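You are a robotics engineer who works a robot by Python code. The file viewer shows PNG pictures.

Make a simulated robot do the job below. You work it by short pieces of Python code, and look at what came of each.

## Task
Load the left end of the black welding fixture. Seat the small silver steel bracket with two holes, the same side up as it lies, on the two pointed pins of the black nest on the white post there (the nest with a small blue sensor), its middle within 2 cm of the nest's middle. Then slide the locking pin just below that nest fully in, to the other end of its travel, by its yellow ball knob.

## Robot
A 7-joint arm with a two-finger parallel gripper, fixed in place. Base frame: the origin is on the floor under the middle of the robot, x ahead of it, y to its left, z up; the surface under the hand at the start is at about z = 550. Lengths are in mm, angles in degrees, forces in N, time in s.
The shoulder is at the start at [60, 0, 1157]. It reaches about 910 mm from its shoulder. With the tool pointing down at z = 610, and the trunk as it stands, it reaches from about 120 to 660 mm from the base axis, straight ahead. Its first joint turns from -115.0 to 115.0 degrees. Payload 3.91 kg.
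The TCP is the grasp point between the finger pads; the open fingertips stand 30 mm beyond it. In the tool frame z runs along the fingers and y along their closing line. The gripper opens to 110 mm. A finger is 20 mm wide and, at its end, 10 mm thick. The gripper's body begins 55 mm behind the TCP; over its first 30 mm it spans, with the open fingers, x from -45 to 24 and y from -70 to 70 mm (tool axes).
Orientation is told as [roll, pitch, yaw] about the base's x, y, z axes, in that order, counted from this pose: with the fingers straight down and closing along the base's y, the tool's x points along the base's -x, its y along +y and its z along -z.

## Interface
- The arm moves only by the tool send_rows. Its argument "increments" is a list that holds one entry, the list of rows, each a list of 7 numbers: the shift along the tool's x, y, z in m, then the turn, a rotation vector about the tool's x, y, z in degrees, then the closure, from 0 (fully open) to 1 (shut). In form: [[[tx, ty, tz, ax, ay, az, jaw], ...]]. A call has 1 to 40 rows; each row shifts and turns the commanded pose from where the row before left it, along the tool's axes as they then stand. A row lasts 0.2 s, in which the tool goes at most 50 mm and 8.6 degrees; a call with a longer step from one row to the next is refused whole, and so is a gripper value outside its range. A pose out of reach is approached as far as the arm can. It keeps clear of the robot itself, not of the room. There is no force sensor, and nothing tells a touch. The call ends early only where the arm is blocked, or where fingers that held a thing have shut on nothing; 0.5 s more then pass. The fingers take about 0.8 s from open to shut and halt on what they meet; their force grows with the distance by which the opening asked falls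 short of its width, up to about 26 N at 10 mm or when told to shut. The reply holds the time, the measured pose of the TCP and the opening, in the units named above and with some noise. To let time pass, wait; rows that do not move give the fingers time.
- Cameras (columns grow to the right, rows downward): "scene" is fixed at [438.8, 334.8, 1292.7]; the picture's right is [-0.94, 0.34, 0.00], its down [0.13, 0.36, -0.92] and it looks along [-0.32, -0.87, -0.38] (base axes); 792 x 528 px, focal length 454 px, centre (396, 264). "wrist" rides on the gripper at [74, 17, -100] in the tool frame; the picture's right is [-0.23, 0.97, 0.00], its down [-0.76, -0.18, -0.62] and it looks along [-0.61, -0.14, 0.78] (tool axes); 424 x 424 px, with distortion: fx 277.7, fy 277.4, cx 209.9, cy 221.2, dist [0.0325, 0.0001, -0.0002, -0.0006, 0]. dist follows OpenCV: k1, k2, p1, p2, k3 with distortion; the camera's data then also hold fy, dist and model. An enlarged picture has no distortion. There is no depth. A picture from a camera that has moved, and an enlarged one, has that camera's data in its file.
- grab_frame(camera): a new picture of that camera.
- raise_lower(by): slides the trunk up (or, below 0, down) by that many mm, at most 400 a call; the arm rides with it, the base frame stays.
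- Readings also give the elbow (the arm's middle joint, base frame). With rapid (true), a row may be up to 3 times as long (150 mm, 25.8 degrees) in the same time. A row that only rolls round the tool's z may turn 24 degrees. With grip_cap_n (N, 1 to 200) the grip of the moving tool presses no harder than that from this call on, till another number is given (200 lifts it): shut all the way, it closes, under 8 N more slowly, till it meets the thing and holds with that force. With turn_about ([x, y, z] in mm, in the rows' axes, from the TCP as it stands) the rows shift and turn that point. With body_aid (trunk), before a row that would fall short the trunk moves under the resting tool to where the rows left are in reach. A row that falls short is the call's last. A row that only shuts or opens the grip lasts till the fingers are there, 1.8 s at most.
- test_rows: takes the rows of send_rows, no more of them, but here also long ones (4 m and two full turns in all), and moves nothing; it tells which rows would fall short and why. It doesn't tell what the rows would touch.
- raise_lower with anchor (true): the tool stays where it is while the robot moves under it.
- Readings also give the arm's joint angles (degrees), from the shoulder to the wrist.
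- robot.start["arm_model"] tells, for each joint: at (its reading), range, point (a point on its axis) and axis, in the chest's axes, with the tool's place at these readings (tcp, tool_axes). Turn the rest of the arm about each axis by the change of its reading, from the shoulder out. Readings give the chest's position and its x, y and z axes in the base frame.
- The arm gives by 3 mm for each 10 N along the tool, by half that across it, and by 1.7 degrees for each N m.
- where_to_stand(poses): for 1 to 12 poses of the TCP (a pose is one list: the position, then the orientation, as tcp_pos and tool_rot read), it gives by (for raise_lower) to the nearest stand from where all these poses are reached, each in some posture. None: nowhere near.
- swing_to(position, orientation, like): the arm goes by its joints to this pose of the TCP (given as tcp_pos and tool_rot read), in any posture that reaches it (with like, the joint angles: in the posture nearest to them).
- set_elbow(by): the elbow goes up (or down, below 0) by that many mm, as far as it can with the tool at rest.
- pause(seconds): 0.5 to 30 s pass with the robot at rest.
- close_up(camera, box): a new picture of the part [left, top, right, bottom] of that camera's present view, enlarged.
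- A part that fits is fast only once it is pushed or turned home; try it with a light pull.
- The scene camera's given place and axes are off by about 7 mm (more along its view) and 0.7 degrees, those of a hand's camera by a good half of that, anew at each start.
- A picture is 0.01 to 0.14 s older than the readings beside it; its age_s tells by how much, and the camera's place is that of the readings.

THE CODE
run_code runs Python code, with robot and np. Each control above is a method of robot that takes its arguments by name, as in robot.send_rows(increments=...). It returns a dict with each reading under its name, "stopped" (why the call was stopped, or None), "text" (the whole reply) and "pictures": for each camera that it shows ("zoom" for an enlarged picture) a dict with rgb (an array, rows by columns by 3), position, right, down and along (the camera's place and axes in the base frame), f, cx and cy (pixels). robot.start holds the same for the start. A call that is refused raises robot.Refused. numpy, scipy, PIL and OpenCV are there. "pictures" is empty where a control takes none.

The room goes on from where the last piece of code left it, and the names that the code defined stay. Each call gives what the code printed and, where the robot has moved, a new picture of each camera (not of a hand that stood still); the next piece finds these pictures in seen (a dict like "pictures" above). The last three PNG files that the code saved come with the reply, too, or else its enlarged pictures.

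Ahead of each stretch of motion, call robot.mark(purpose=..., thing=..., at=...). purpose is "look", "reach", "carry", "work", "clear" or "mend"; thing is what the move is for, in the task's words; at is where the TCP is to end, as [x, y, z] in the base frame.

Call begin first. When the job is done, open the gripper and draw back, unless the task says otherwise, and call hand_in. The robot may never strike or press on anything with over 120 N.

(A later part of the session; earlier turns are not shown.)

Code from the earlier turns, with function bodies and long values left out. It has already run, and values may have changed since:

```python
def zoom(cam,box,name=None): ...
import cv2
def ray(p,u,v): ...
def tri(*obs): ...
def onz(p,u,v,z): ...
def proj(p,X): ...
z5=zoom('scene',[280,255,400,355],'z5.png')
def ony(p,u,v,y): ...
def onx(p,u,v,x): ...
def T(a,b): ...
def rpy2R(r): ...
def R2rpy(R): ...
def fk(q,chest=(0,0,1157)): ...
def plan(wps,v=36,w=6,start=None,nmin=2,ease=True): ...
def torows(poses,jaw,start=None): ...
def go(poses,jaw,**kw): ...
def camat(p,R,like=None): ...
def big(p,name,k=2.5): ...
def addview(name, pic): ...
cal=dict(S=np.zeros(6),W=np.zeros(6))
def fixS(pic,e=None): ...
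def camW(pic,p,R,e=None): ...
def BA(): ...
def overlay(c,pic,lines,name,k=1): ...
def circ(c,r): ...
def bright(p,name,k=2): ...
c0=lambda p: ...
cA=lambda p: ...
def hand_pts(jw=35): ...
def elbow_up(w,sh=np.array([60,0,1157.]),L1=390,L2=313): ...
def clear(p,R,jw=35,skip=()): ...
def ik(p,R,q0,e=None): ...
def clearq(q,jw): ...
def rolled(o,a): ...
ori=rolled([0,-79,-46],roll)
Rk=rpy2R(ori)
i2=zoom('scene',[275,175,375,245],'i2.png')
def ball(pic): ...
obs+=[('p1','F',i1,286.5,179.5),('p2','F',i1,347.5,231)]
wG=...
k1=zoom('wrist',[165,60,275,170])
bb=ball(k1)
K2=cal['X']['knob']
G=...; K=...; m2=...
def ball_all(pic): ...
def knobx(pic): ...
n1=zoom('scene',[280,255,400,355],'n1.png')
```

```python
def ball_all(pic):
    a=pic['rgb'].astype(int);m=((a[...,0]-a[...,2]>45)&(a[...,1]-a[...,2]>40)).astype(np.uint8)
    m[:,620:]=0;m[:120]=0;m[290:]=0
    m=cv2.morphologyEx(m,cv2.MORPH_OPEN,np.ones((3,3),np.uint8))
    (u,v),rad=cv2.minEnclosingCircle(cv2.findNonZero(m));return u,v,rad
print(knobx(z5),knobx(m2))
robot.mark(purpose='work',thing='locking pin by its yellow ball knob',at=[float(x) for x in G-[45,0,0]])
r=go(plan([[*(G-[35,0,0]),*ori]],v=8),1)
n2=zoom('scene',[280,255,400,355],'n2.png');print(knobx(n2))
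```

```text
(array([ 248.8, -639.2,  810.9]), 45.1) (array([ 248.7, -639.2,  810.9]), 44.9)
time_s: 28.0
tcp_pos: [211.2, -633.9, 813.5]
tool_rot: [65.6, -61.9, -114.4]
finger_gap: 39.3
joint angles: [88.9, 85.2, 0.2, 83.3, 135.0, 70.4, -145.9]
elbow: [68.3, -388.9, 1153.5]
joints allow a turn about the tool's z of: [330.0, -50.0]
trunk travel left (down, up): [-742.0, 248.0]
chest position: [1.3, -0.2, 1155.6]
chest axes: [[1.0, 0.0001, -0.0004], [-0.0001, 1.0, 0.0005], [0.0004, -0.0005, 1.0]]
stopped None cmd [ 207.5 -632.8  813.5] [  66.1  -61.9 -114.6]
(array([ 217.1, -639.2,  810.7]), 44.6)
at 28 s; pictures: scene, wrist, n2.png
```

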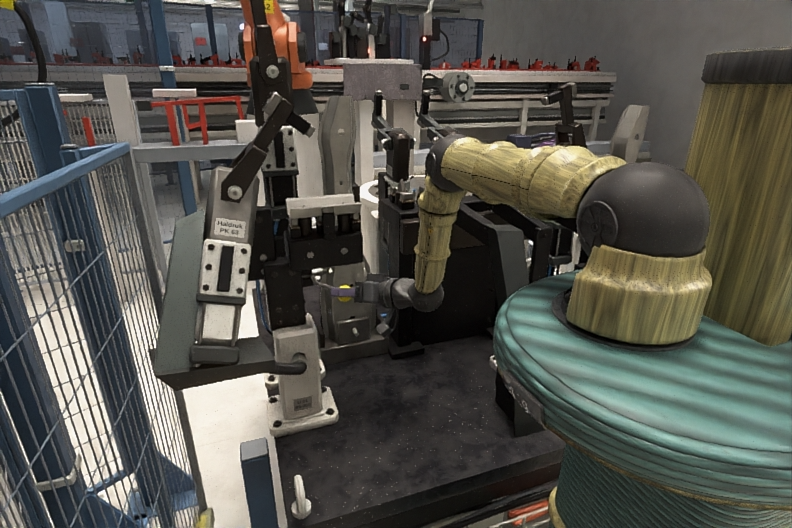

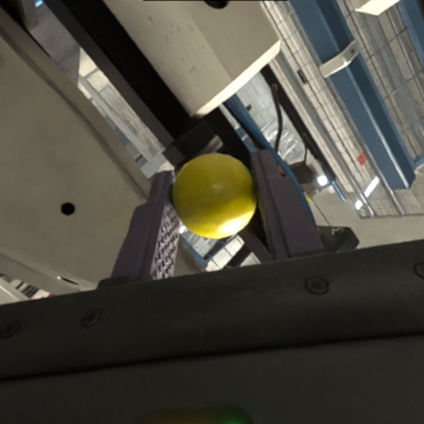

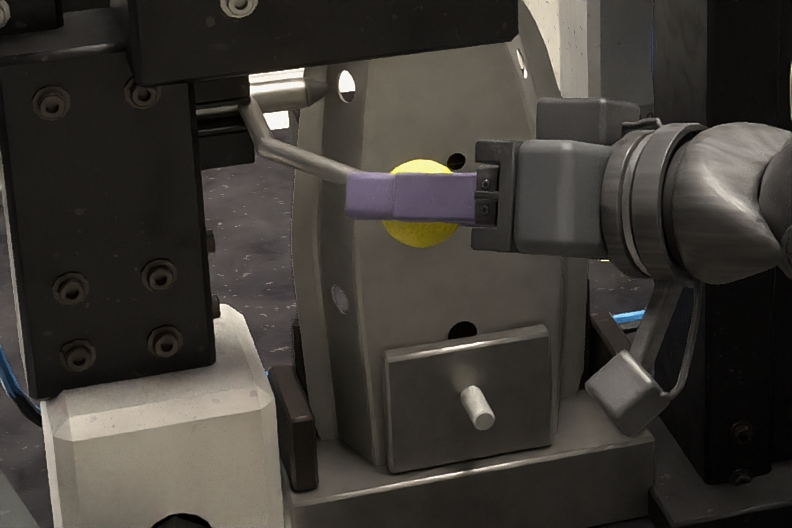

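```python
r=go(plan([[*(G-[44,0,0]),*ori]],v=6),1)
n3=zoom('scene',[280,255,400,355],'n3.png');print(knobx(n3))
```

```text
time_s: 29.2
tcp_pos: [199.8, -633.8, 812.6]
tool_rot: [65.7, -61.7, -114.3]
finger_gap: 39.3
joint angles: [89.7, 85.2, -0.4, 83.3, 134.2, 70.9, -145.4]
elbow: [62.2, -391.2, 1151.1]
joints allow a turn about the tool's z of: [330.0, -50.0]
trunk travel left (down, up): [-742.0, 248.0]
chest position: [1.4, -0.3, 1155.6]
chest axes: [[1.0, 0.0001, -0.0004], [-0.0001, 1.0, 0.0006], [0.0004, -0.0006, 1.0]]
stopped None cmd [ 198.5 -632.8  813.5] [  66.1  -61.9 -114.6]
(array([ 207.6, -639.2,  810.7]), 44.3)
at 29 s; pictures: scene, wrist, n3.png
```

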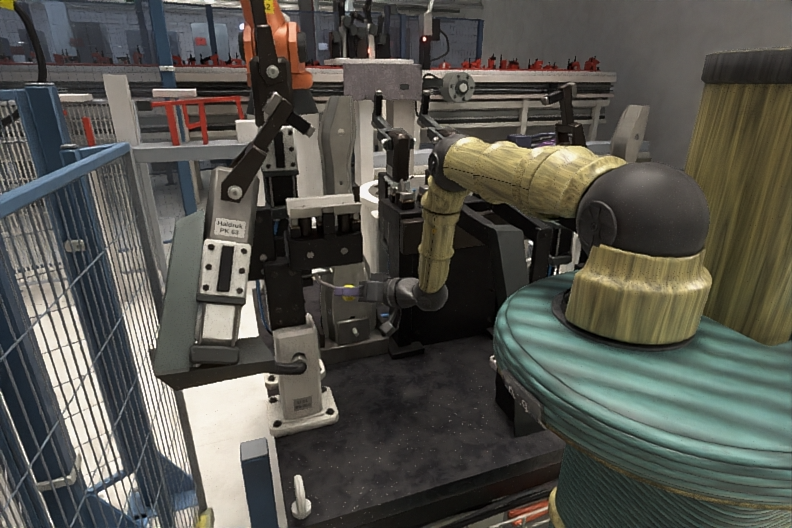

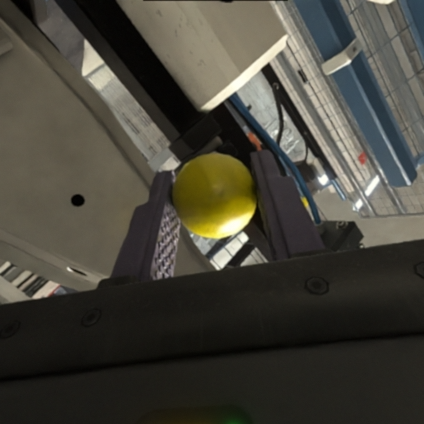

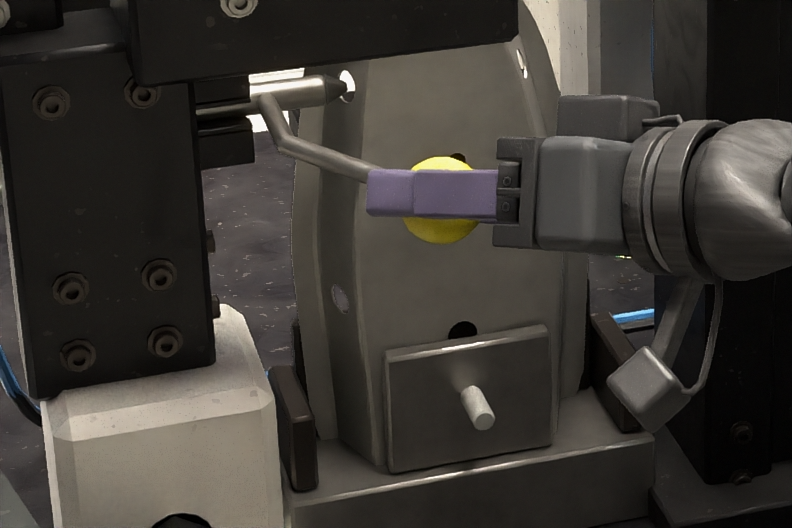

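```python
print([clear(G-[d,0,0],Rk,20) for d in (56,66,76)])
r=go(plan([[*(G-[56,0,0]),*ori]],v=6),1)
n4=zoom('scene',[280,255,400,355],'n4.png');print(knobx(n4))
```

```text
[(30, 'big', 575), (22, 'big', 576), (15, 'big', 576)]
time_s: 30.4
tcp_pos: [189.4, -634.7, 812.5]
tool_rot: [65.7, -61.9, -114.3]
finger_gap: 39.3
joint angles: [90.6, 85.2, -1.0, 83.3, 133.1, 71.5, -144.8]
elbow: [55.2, -388.0, 1147.6]
joints allow a turn about the tool's z of: [330.0, -50.0]
trunk travel left (down, up): [-742.0, 248.0]
chest position: [1.4, -0.2, 1155.6]
chest axes: [[1.0, 0.0001, -0.0004], [-0.0001, 1.0, 0.0006], [0.0004, -0.0006, 1.0]]
stopped None cmd [ 186.5 -632.8  813.5] [  66.1  -61.9 -114.6]
(array([ 196. , -639.2,  810.6]), 44.2)
at 30 s; pictures: scene, wrist, n4.png
```

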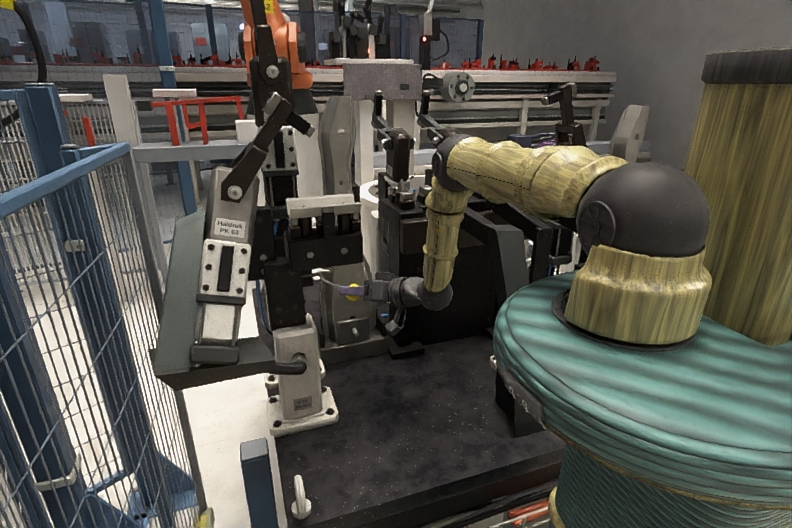

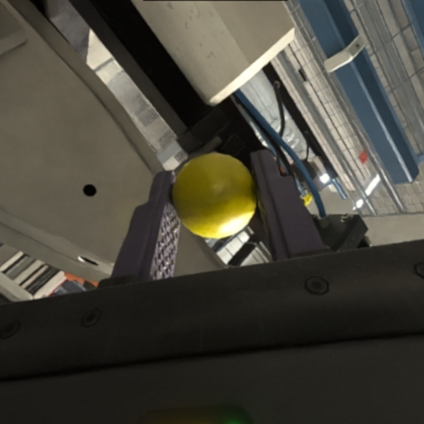

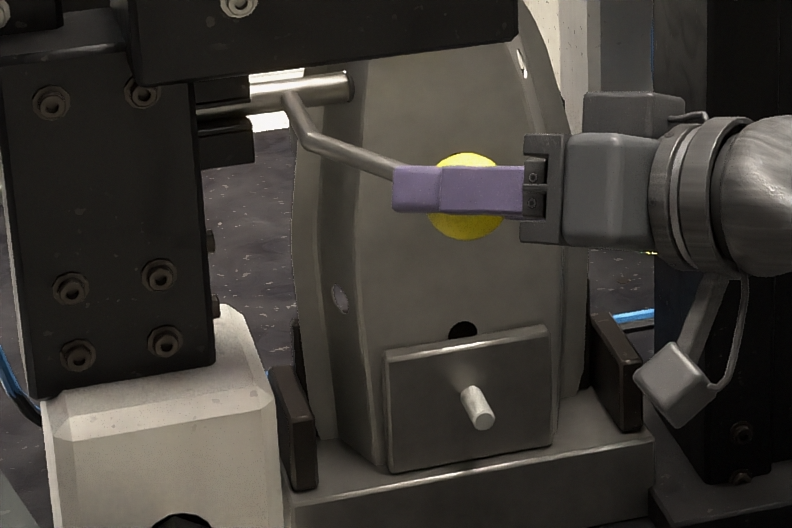

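```python
robot.mark(purpose='work',thing='locking pin by its yellow ball knob',at=[float(x) for x in G-[64,0,0]])
r=go(plan([[*(G-[64,0,0]),*ori]],v=6),1)
n5=zoom('scene',[280,255,400,355],'n5.png');print(knobx(n5))
```

```text
time_s: 31.5
tcp_pos: [181.7, -633.3, 813.6]
tool_rot: [65.6, -61.9, -114.3]
finger_gap: 39.3
joint angles: [91.2, 85.3, -1.4, 83.1, 132.4, 71.8, -144.3]
elbow: [50.4, -391.4, 1148.8]
joints allow a turn about the tool's z of: [330.0, -60.0]
trunk travel left (down, up): [-742.0, 248.0]
chest position: [-0.1, -0.3, 1156.8]
chest axes: [[1.0, 0.0001, -0.0004], [-0.0001, 1.0, 0.0], [0.0004, 0.0, 1.0]]
stopped None cmd [ 178.5 -632.8  813.5] [  66.1  -61.9 -114.6]
(array([ 188. , -639.2,  810.4]), 44.3)
at 32 s; pictures: scene, wrist, n5.png
```

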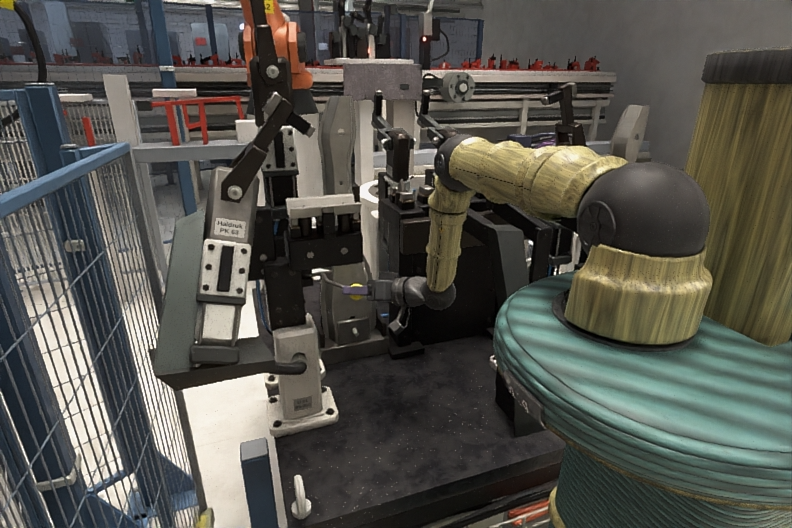

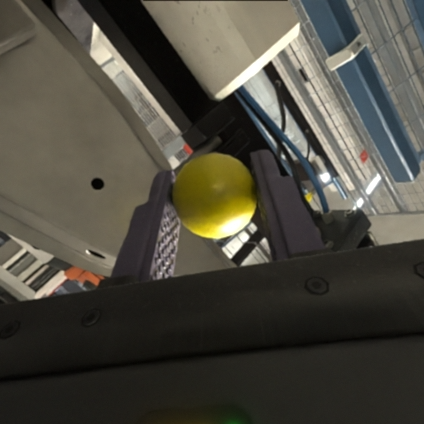

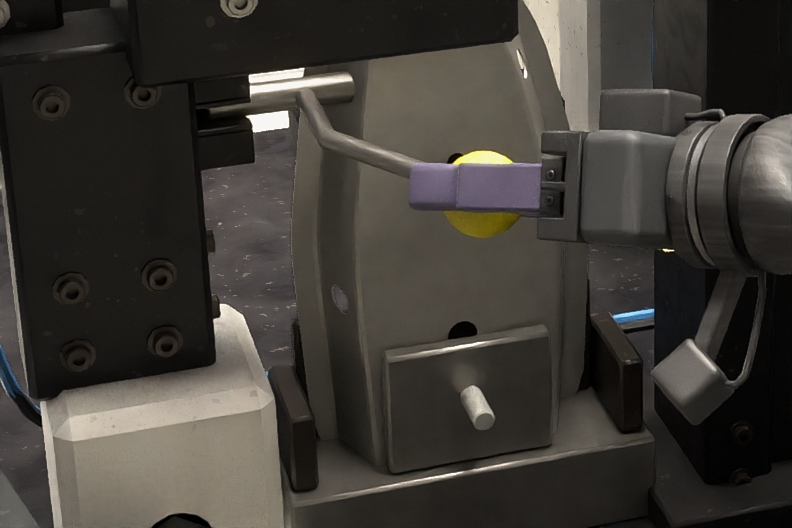

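```python
robot.mark(purpose='work',thing='locking pin by its yellow ball knob',at=[float(x) for x in G-[72,0,0]])
r=go(plan([[*(G-[72,0,0]),*ori]],v=6),1)
n6=zoom('scene',[280,255,400,355],'n6.png');print(knobx(n6))
```

```text
time_s: 32.6
tcp_pos: [172.4, -635.1, 812.8]
tool_rot: [65.7, -61.9, -114.3]
finger_gap: 39.3
joint angles: [91.8, 85.3, -1.8, 83.0, 131.8, 72.2, -143.9]
elbow: [44.2, -393.1, 1149.5]
joints allow a turn about the tool's z of: [330.0, -60.0]
trunk travel left (down, up): [-742.0, 248.0]
chest position: [-0.1, -0.4, 1156.8]
chest axes: [[1.0, 0.0001, -0.0003], [-0.0001, 1.0, 0.0001], [0.0003, -0.0001, 1.0]]
stopped None cmd [ 170.5 -632.8  813.5] [  66.1  -61.9 -114.6]
(array([ 180.8, -639.2,  810.5]), 43.9)
at 33 s; pictures: scene, wrist, n6.png
```

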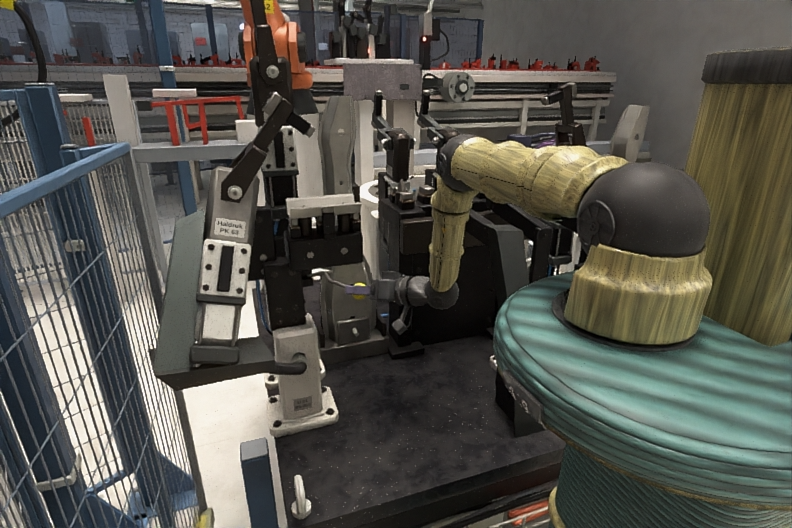

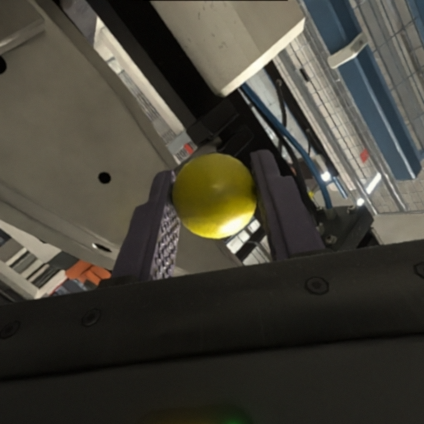

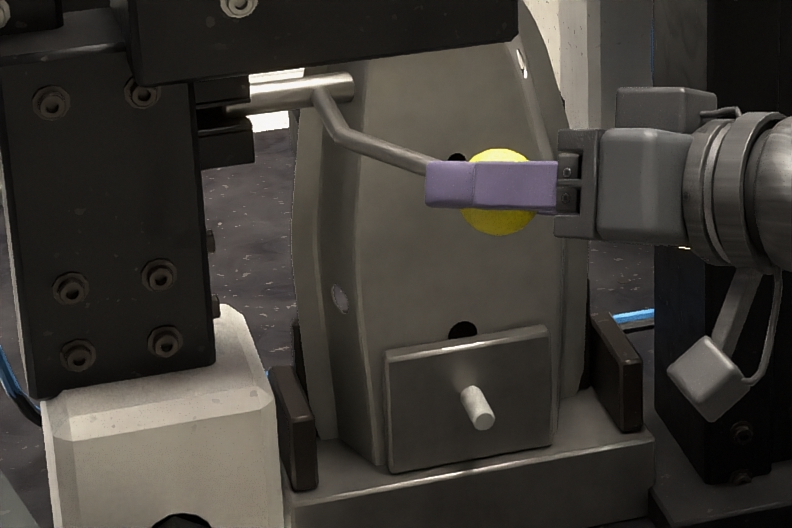

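```python
r=go(plan([[*(G-[77,0,0]),*ori]],v=6),1)
n7=zoom('scene',[280,255,400,355],'n7.png');print(knobx(n7))
```

```text
time_s: 33.4
tcp_pos: [167.1, -633.6, 812.9]
tool_rot: [65.7, -61.9, -114.3]
finger_gap: 39.3
joint angles: [92.3, 85.3, -2.1, 83.0, 131.3, 72.5, -143.7]
elbow: [43.5, -391.2, 1153.0]
joints allow a turn about the tool's z of: [330.0, -60.0]
trunk travel left (down, up): [-742.0, 248.0]
chest position: [-0.5, -0.7, 1156.8]
chest axes: [[1.0, 0.0001, 0.0], [-0.0001, 1.0, 0.0004], [0.0, -0.0004, 1.0]]
stopped None cmd [ 165.5 -632.8  813.5] [  66.1  -61.9 -114.6]
(array([ 175.2, -639.2,  810.5]), 44.0)
at 33 s; pictures: scene, wrist, n7.png
```

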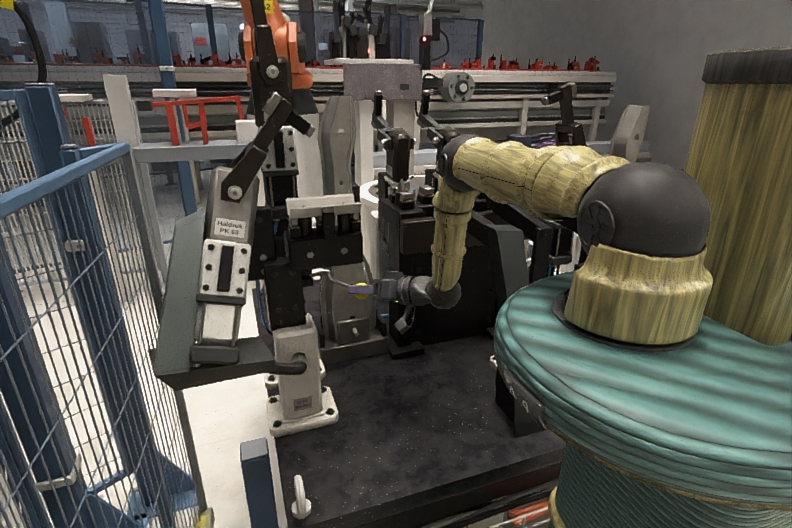

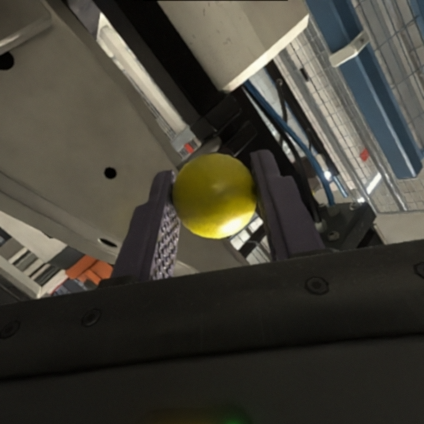

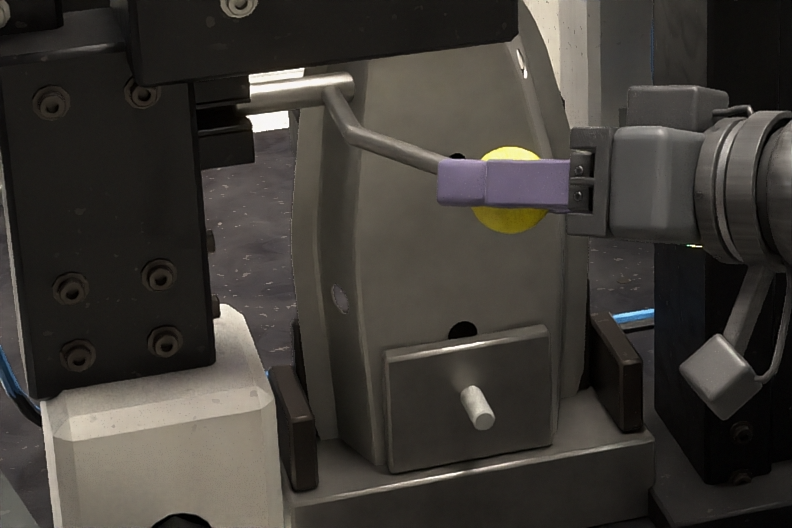

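```python
robot.mark(purpose='work',thing='locking pin by its yellow ball knob',at=[float(x) for x in G-[84,0,0]])
r=go(plan([[*(G-[84,0,0]),*ori]],v=6),1)
n8=zoom('scene',[280,255,400,355],'n8.png');print(knobx(n8))
n9=zoom('scene',[300,200,540,380]);bright(n9,'n9.png',1.3)
```

```text
time_s: 34.2
tcp_pos: [167.1, -633.6, 812.8]
tool_rot: [65.7, -61.9, -114.3]
finger_gap: 39.3
joint angles: [92.4, 85.4, -2.2, 82.9, 131.2, 72.6, -143.6]
elbow: [43.0, -388.1, 1152.6]
joints allow a turn about the tool's z of: [330.0, -60.0]
trunk travel left (down, up): [-742.0, 248.0]
chest position: [0.4, -0.8, 1156.5]
chest axes: [[1.0, 0.0001, -0.0011], [-0.0001, 1.0, 0.0003], [0.0011, -0.0003, 1.0]]
stopped None cmd [ 158.5 -632.8  813.5] [  66.1  -61.9 -114.6]
(array([ 173.6, -639.2,  810.4]), 43.9)
at 34 s; pictures: scene, wrist, n8.png, n9.png
```

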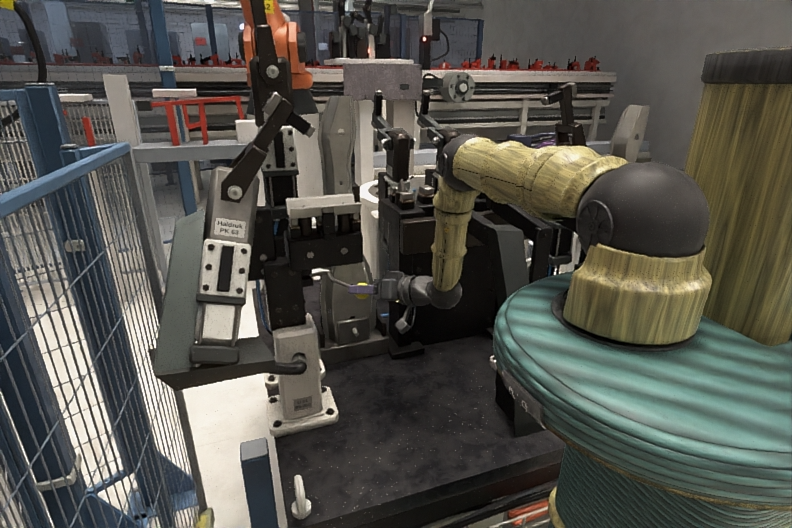

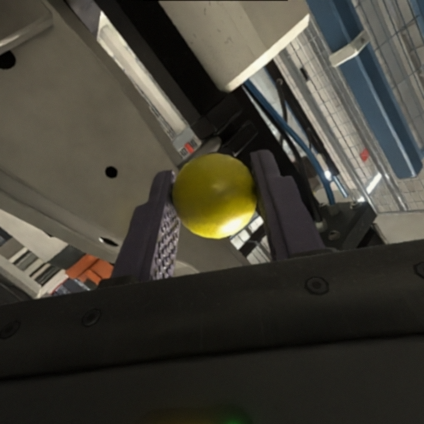

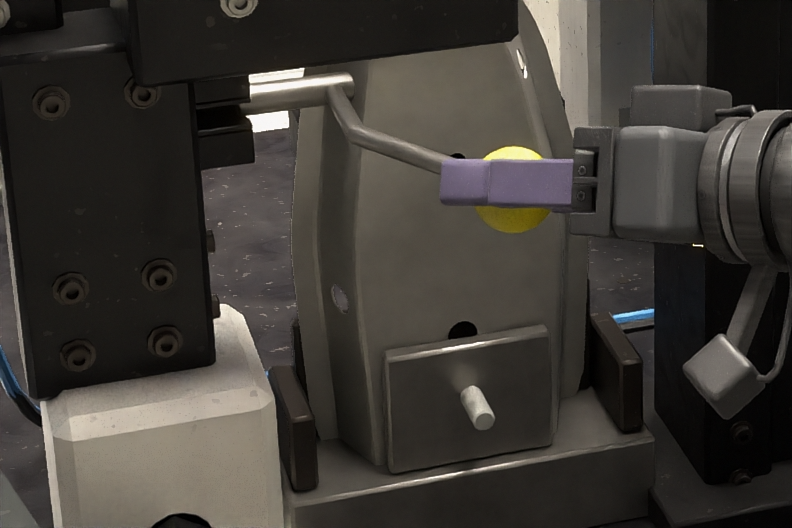

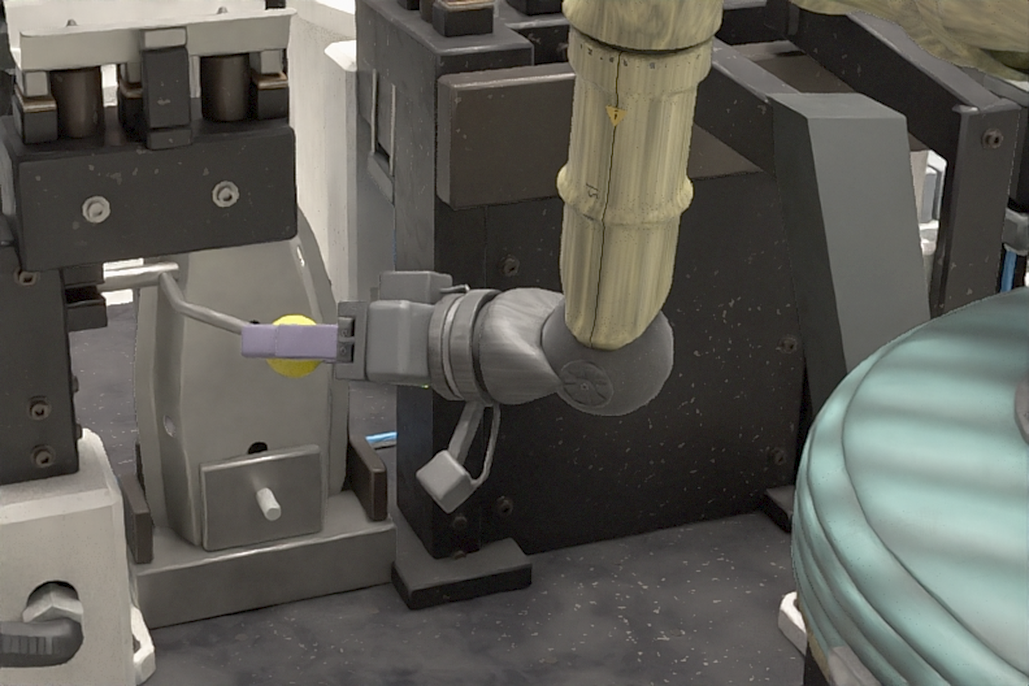

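```python
E=G-[77,0,0];end=[140,-495,850]
robot.mark(purpose='clear',thing='yellow ball knob',at=end)
st=dict(p=E,R=Rk)
back=plan([[*(E-48*Rk[:,2]),*ori],[*end,*rolled([0,-75,-52],26)]],v=22,start=st)
ps=[(E,Rk),(E,Rk),(E,Rk)]+back
j0=1-70/110
jw=[j0]*3+list(j0*(1-np.clip((np.arange(len(back))-1)/4,0,1)))
cl=[clear(p,R,55*(1-j))[:2] for (p,R),j in zip(ps,jw)];print(cl)
print([(R.T@(K-[75,0,0]-p)).round().tolist() for p,R in ps])
t=robot.test_rows(increments=[torows(ps,jw)])['text'];print(t)
if t.startswith('every') and min(c[0] for c in cl)>8:
    r=go(ps,jw)
    q1=zoom('scene',[280,255,400,355],'q1.png');print(knobx(q1))
    q2=zoom('scene',[275,175,375,245],'q2.png')
    print('bracket picture change',np.abs(q2['rgb'][140:340,90:690].astype(int)-i2['rgb'][140:340,90:690]).mean())
```

```text
[(15, 'big'), (15, 'big'), (15, 'big'), (18, 'big'), (26, 'big'), (33, 'gpost'), (33, 'gpost'), (36, 'gpost'), (40, 'gpost'), (45, 'gpost'), (54, 'gpost'), (57, 'nest'), (59, 'nest')]
[[0.0, 1.0, 10.0], [0.0, 1.0, 10.0], [0.0, 1.0, 10.0], [1.0, 3.0, 18.0], [2.0, 5.0, 32.0], [1.0, 5.0, 52.0], [-1.0, -4.0, 65.0], [-5.0, -13.0, 78.0], [-9.0, -23.0, 92.0], [-14.0, -34.0, 107.0], [-19.0, -45.0, 123.0], [-23.0, -53.0, 134.0], [-25.0, -57.0, 140.0]]
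every row is in reach
time_s: 37.2
tcp_pos: [141.3, -494.8, 850.3]
tool_rot: [58.4, -60.3, -114.0]
finger_gap: 110.0
joint angles: [91.8, 76.2, -5.4, 119.0, 139.2, 89.8, -160.1]
elbow: [43.9, -386.9, 1212.9]
joints allow a turn about the tool's z of: [350.0, -50.0]
trunk travel left (down, up): [-742.0, 248.0]
chest position: [1.0, -0.5, 1155.6]
chest axes: [[1.0, 0.0001, 0.0], [-0.0001, 1.0, 0.0001], [0.0, -0.0001, 1.0]]
stopped None cmd [ 140. -495.  850.] [  58.6  -60.2 -114. ]
(array([ 173.7, -639.2,  810.5]), 44.0)
bracket picture change 3.3550138888888887
at 37 s; pictures: scene, wrist, q1.png, q2.png
```

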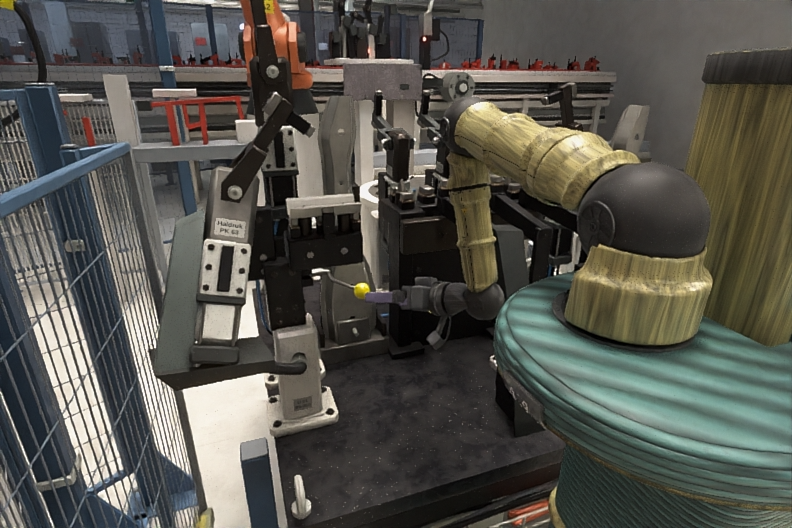

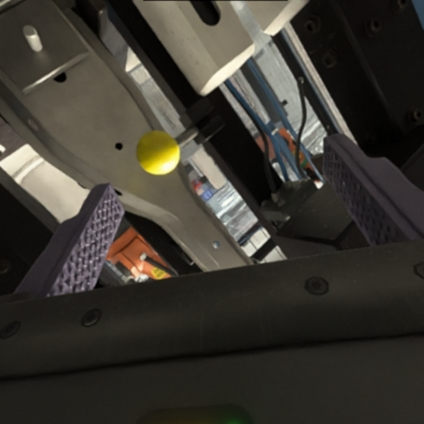

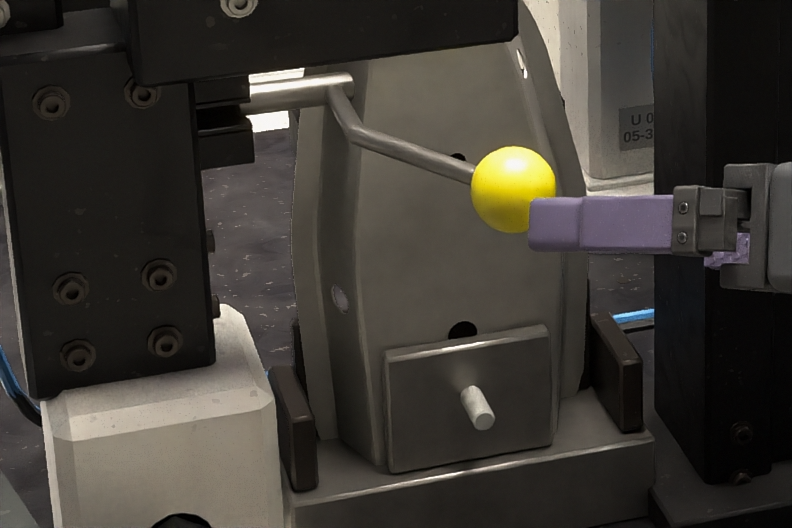

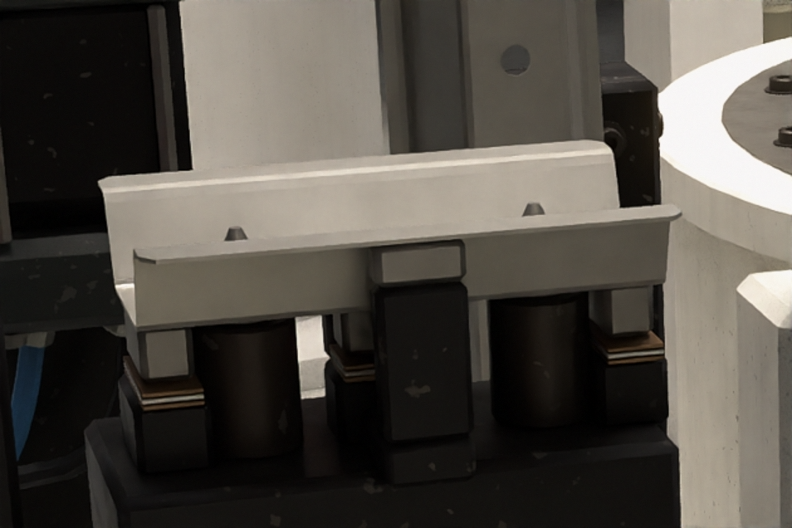

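Request:
hand_in()

```text
Handed in.
```

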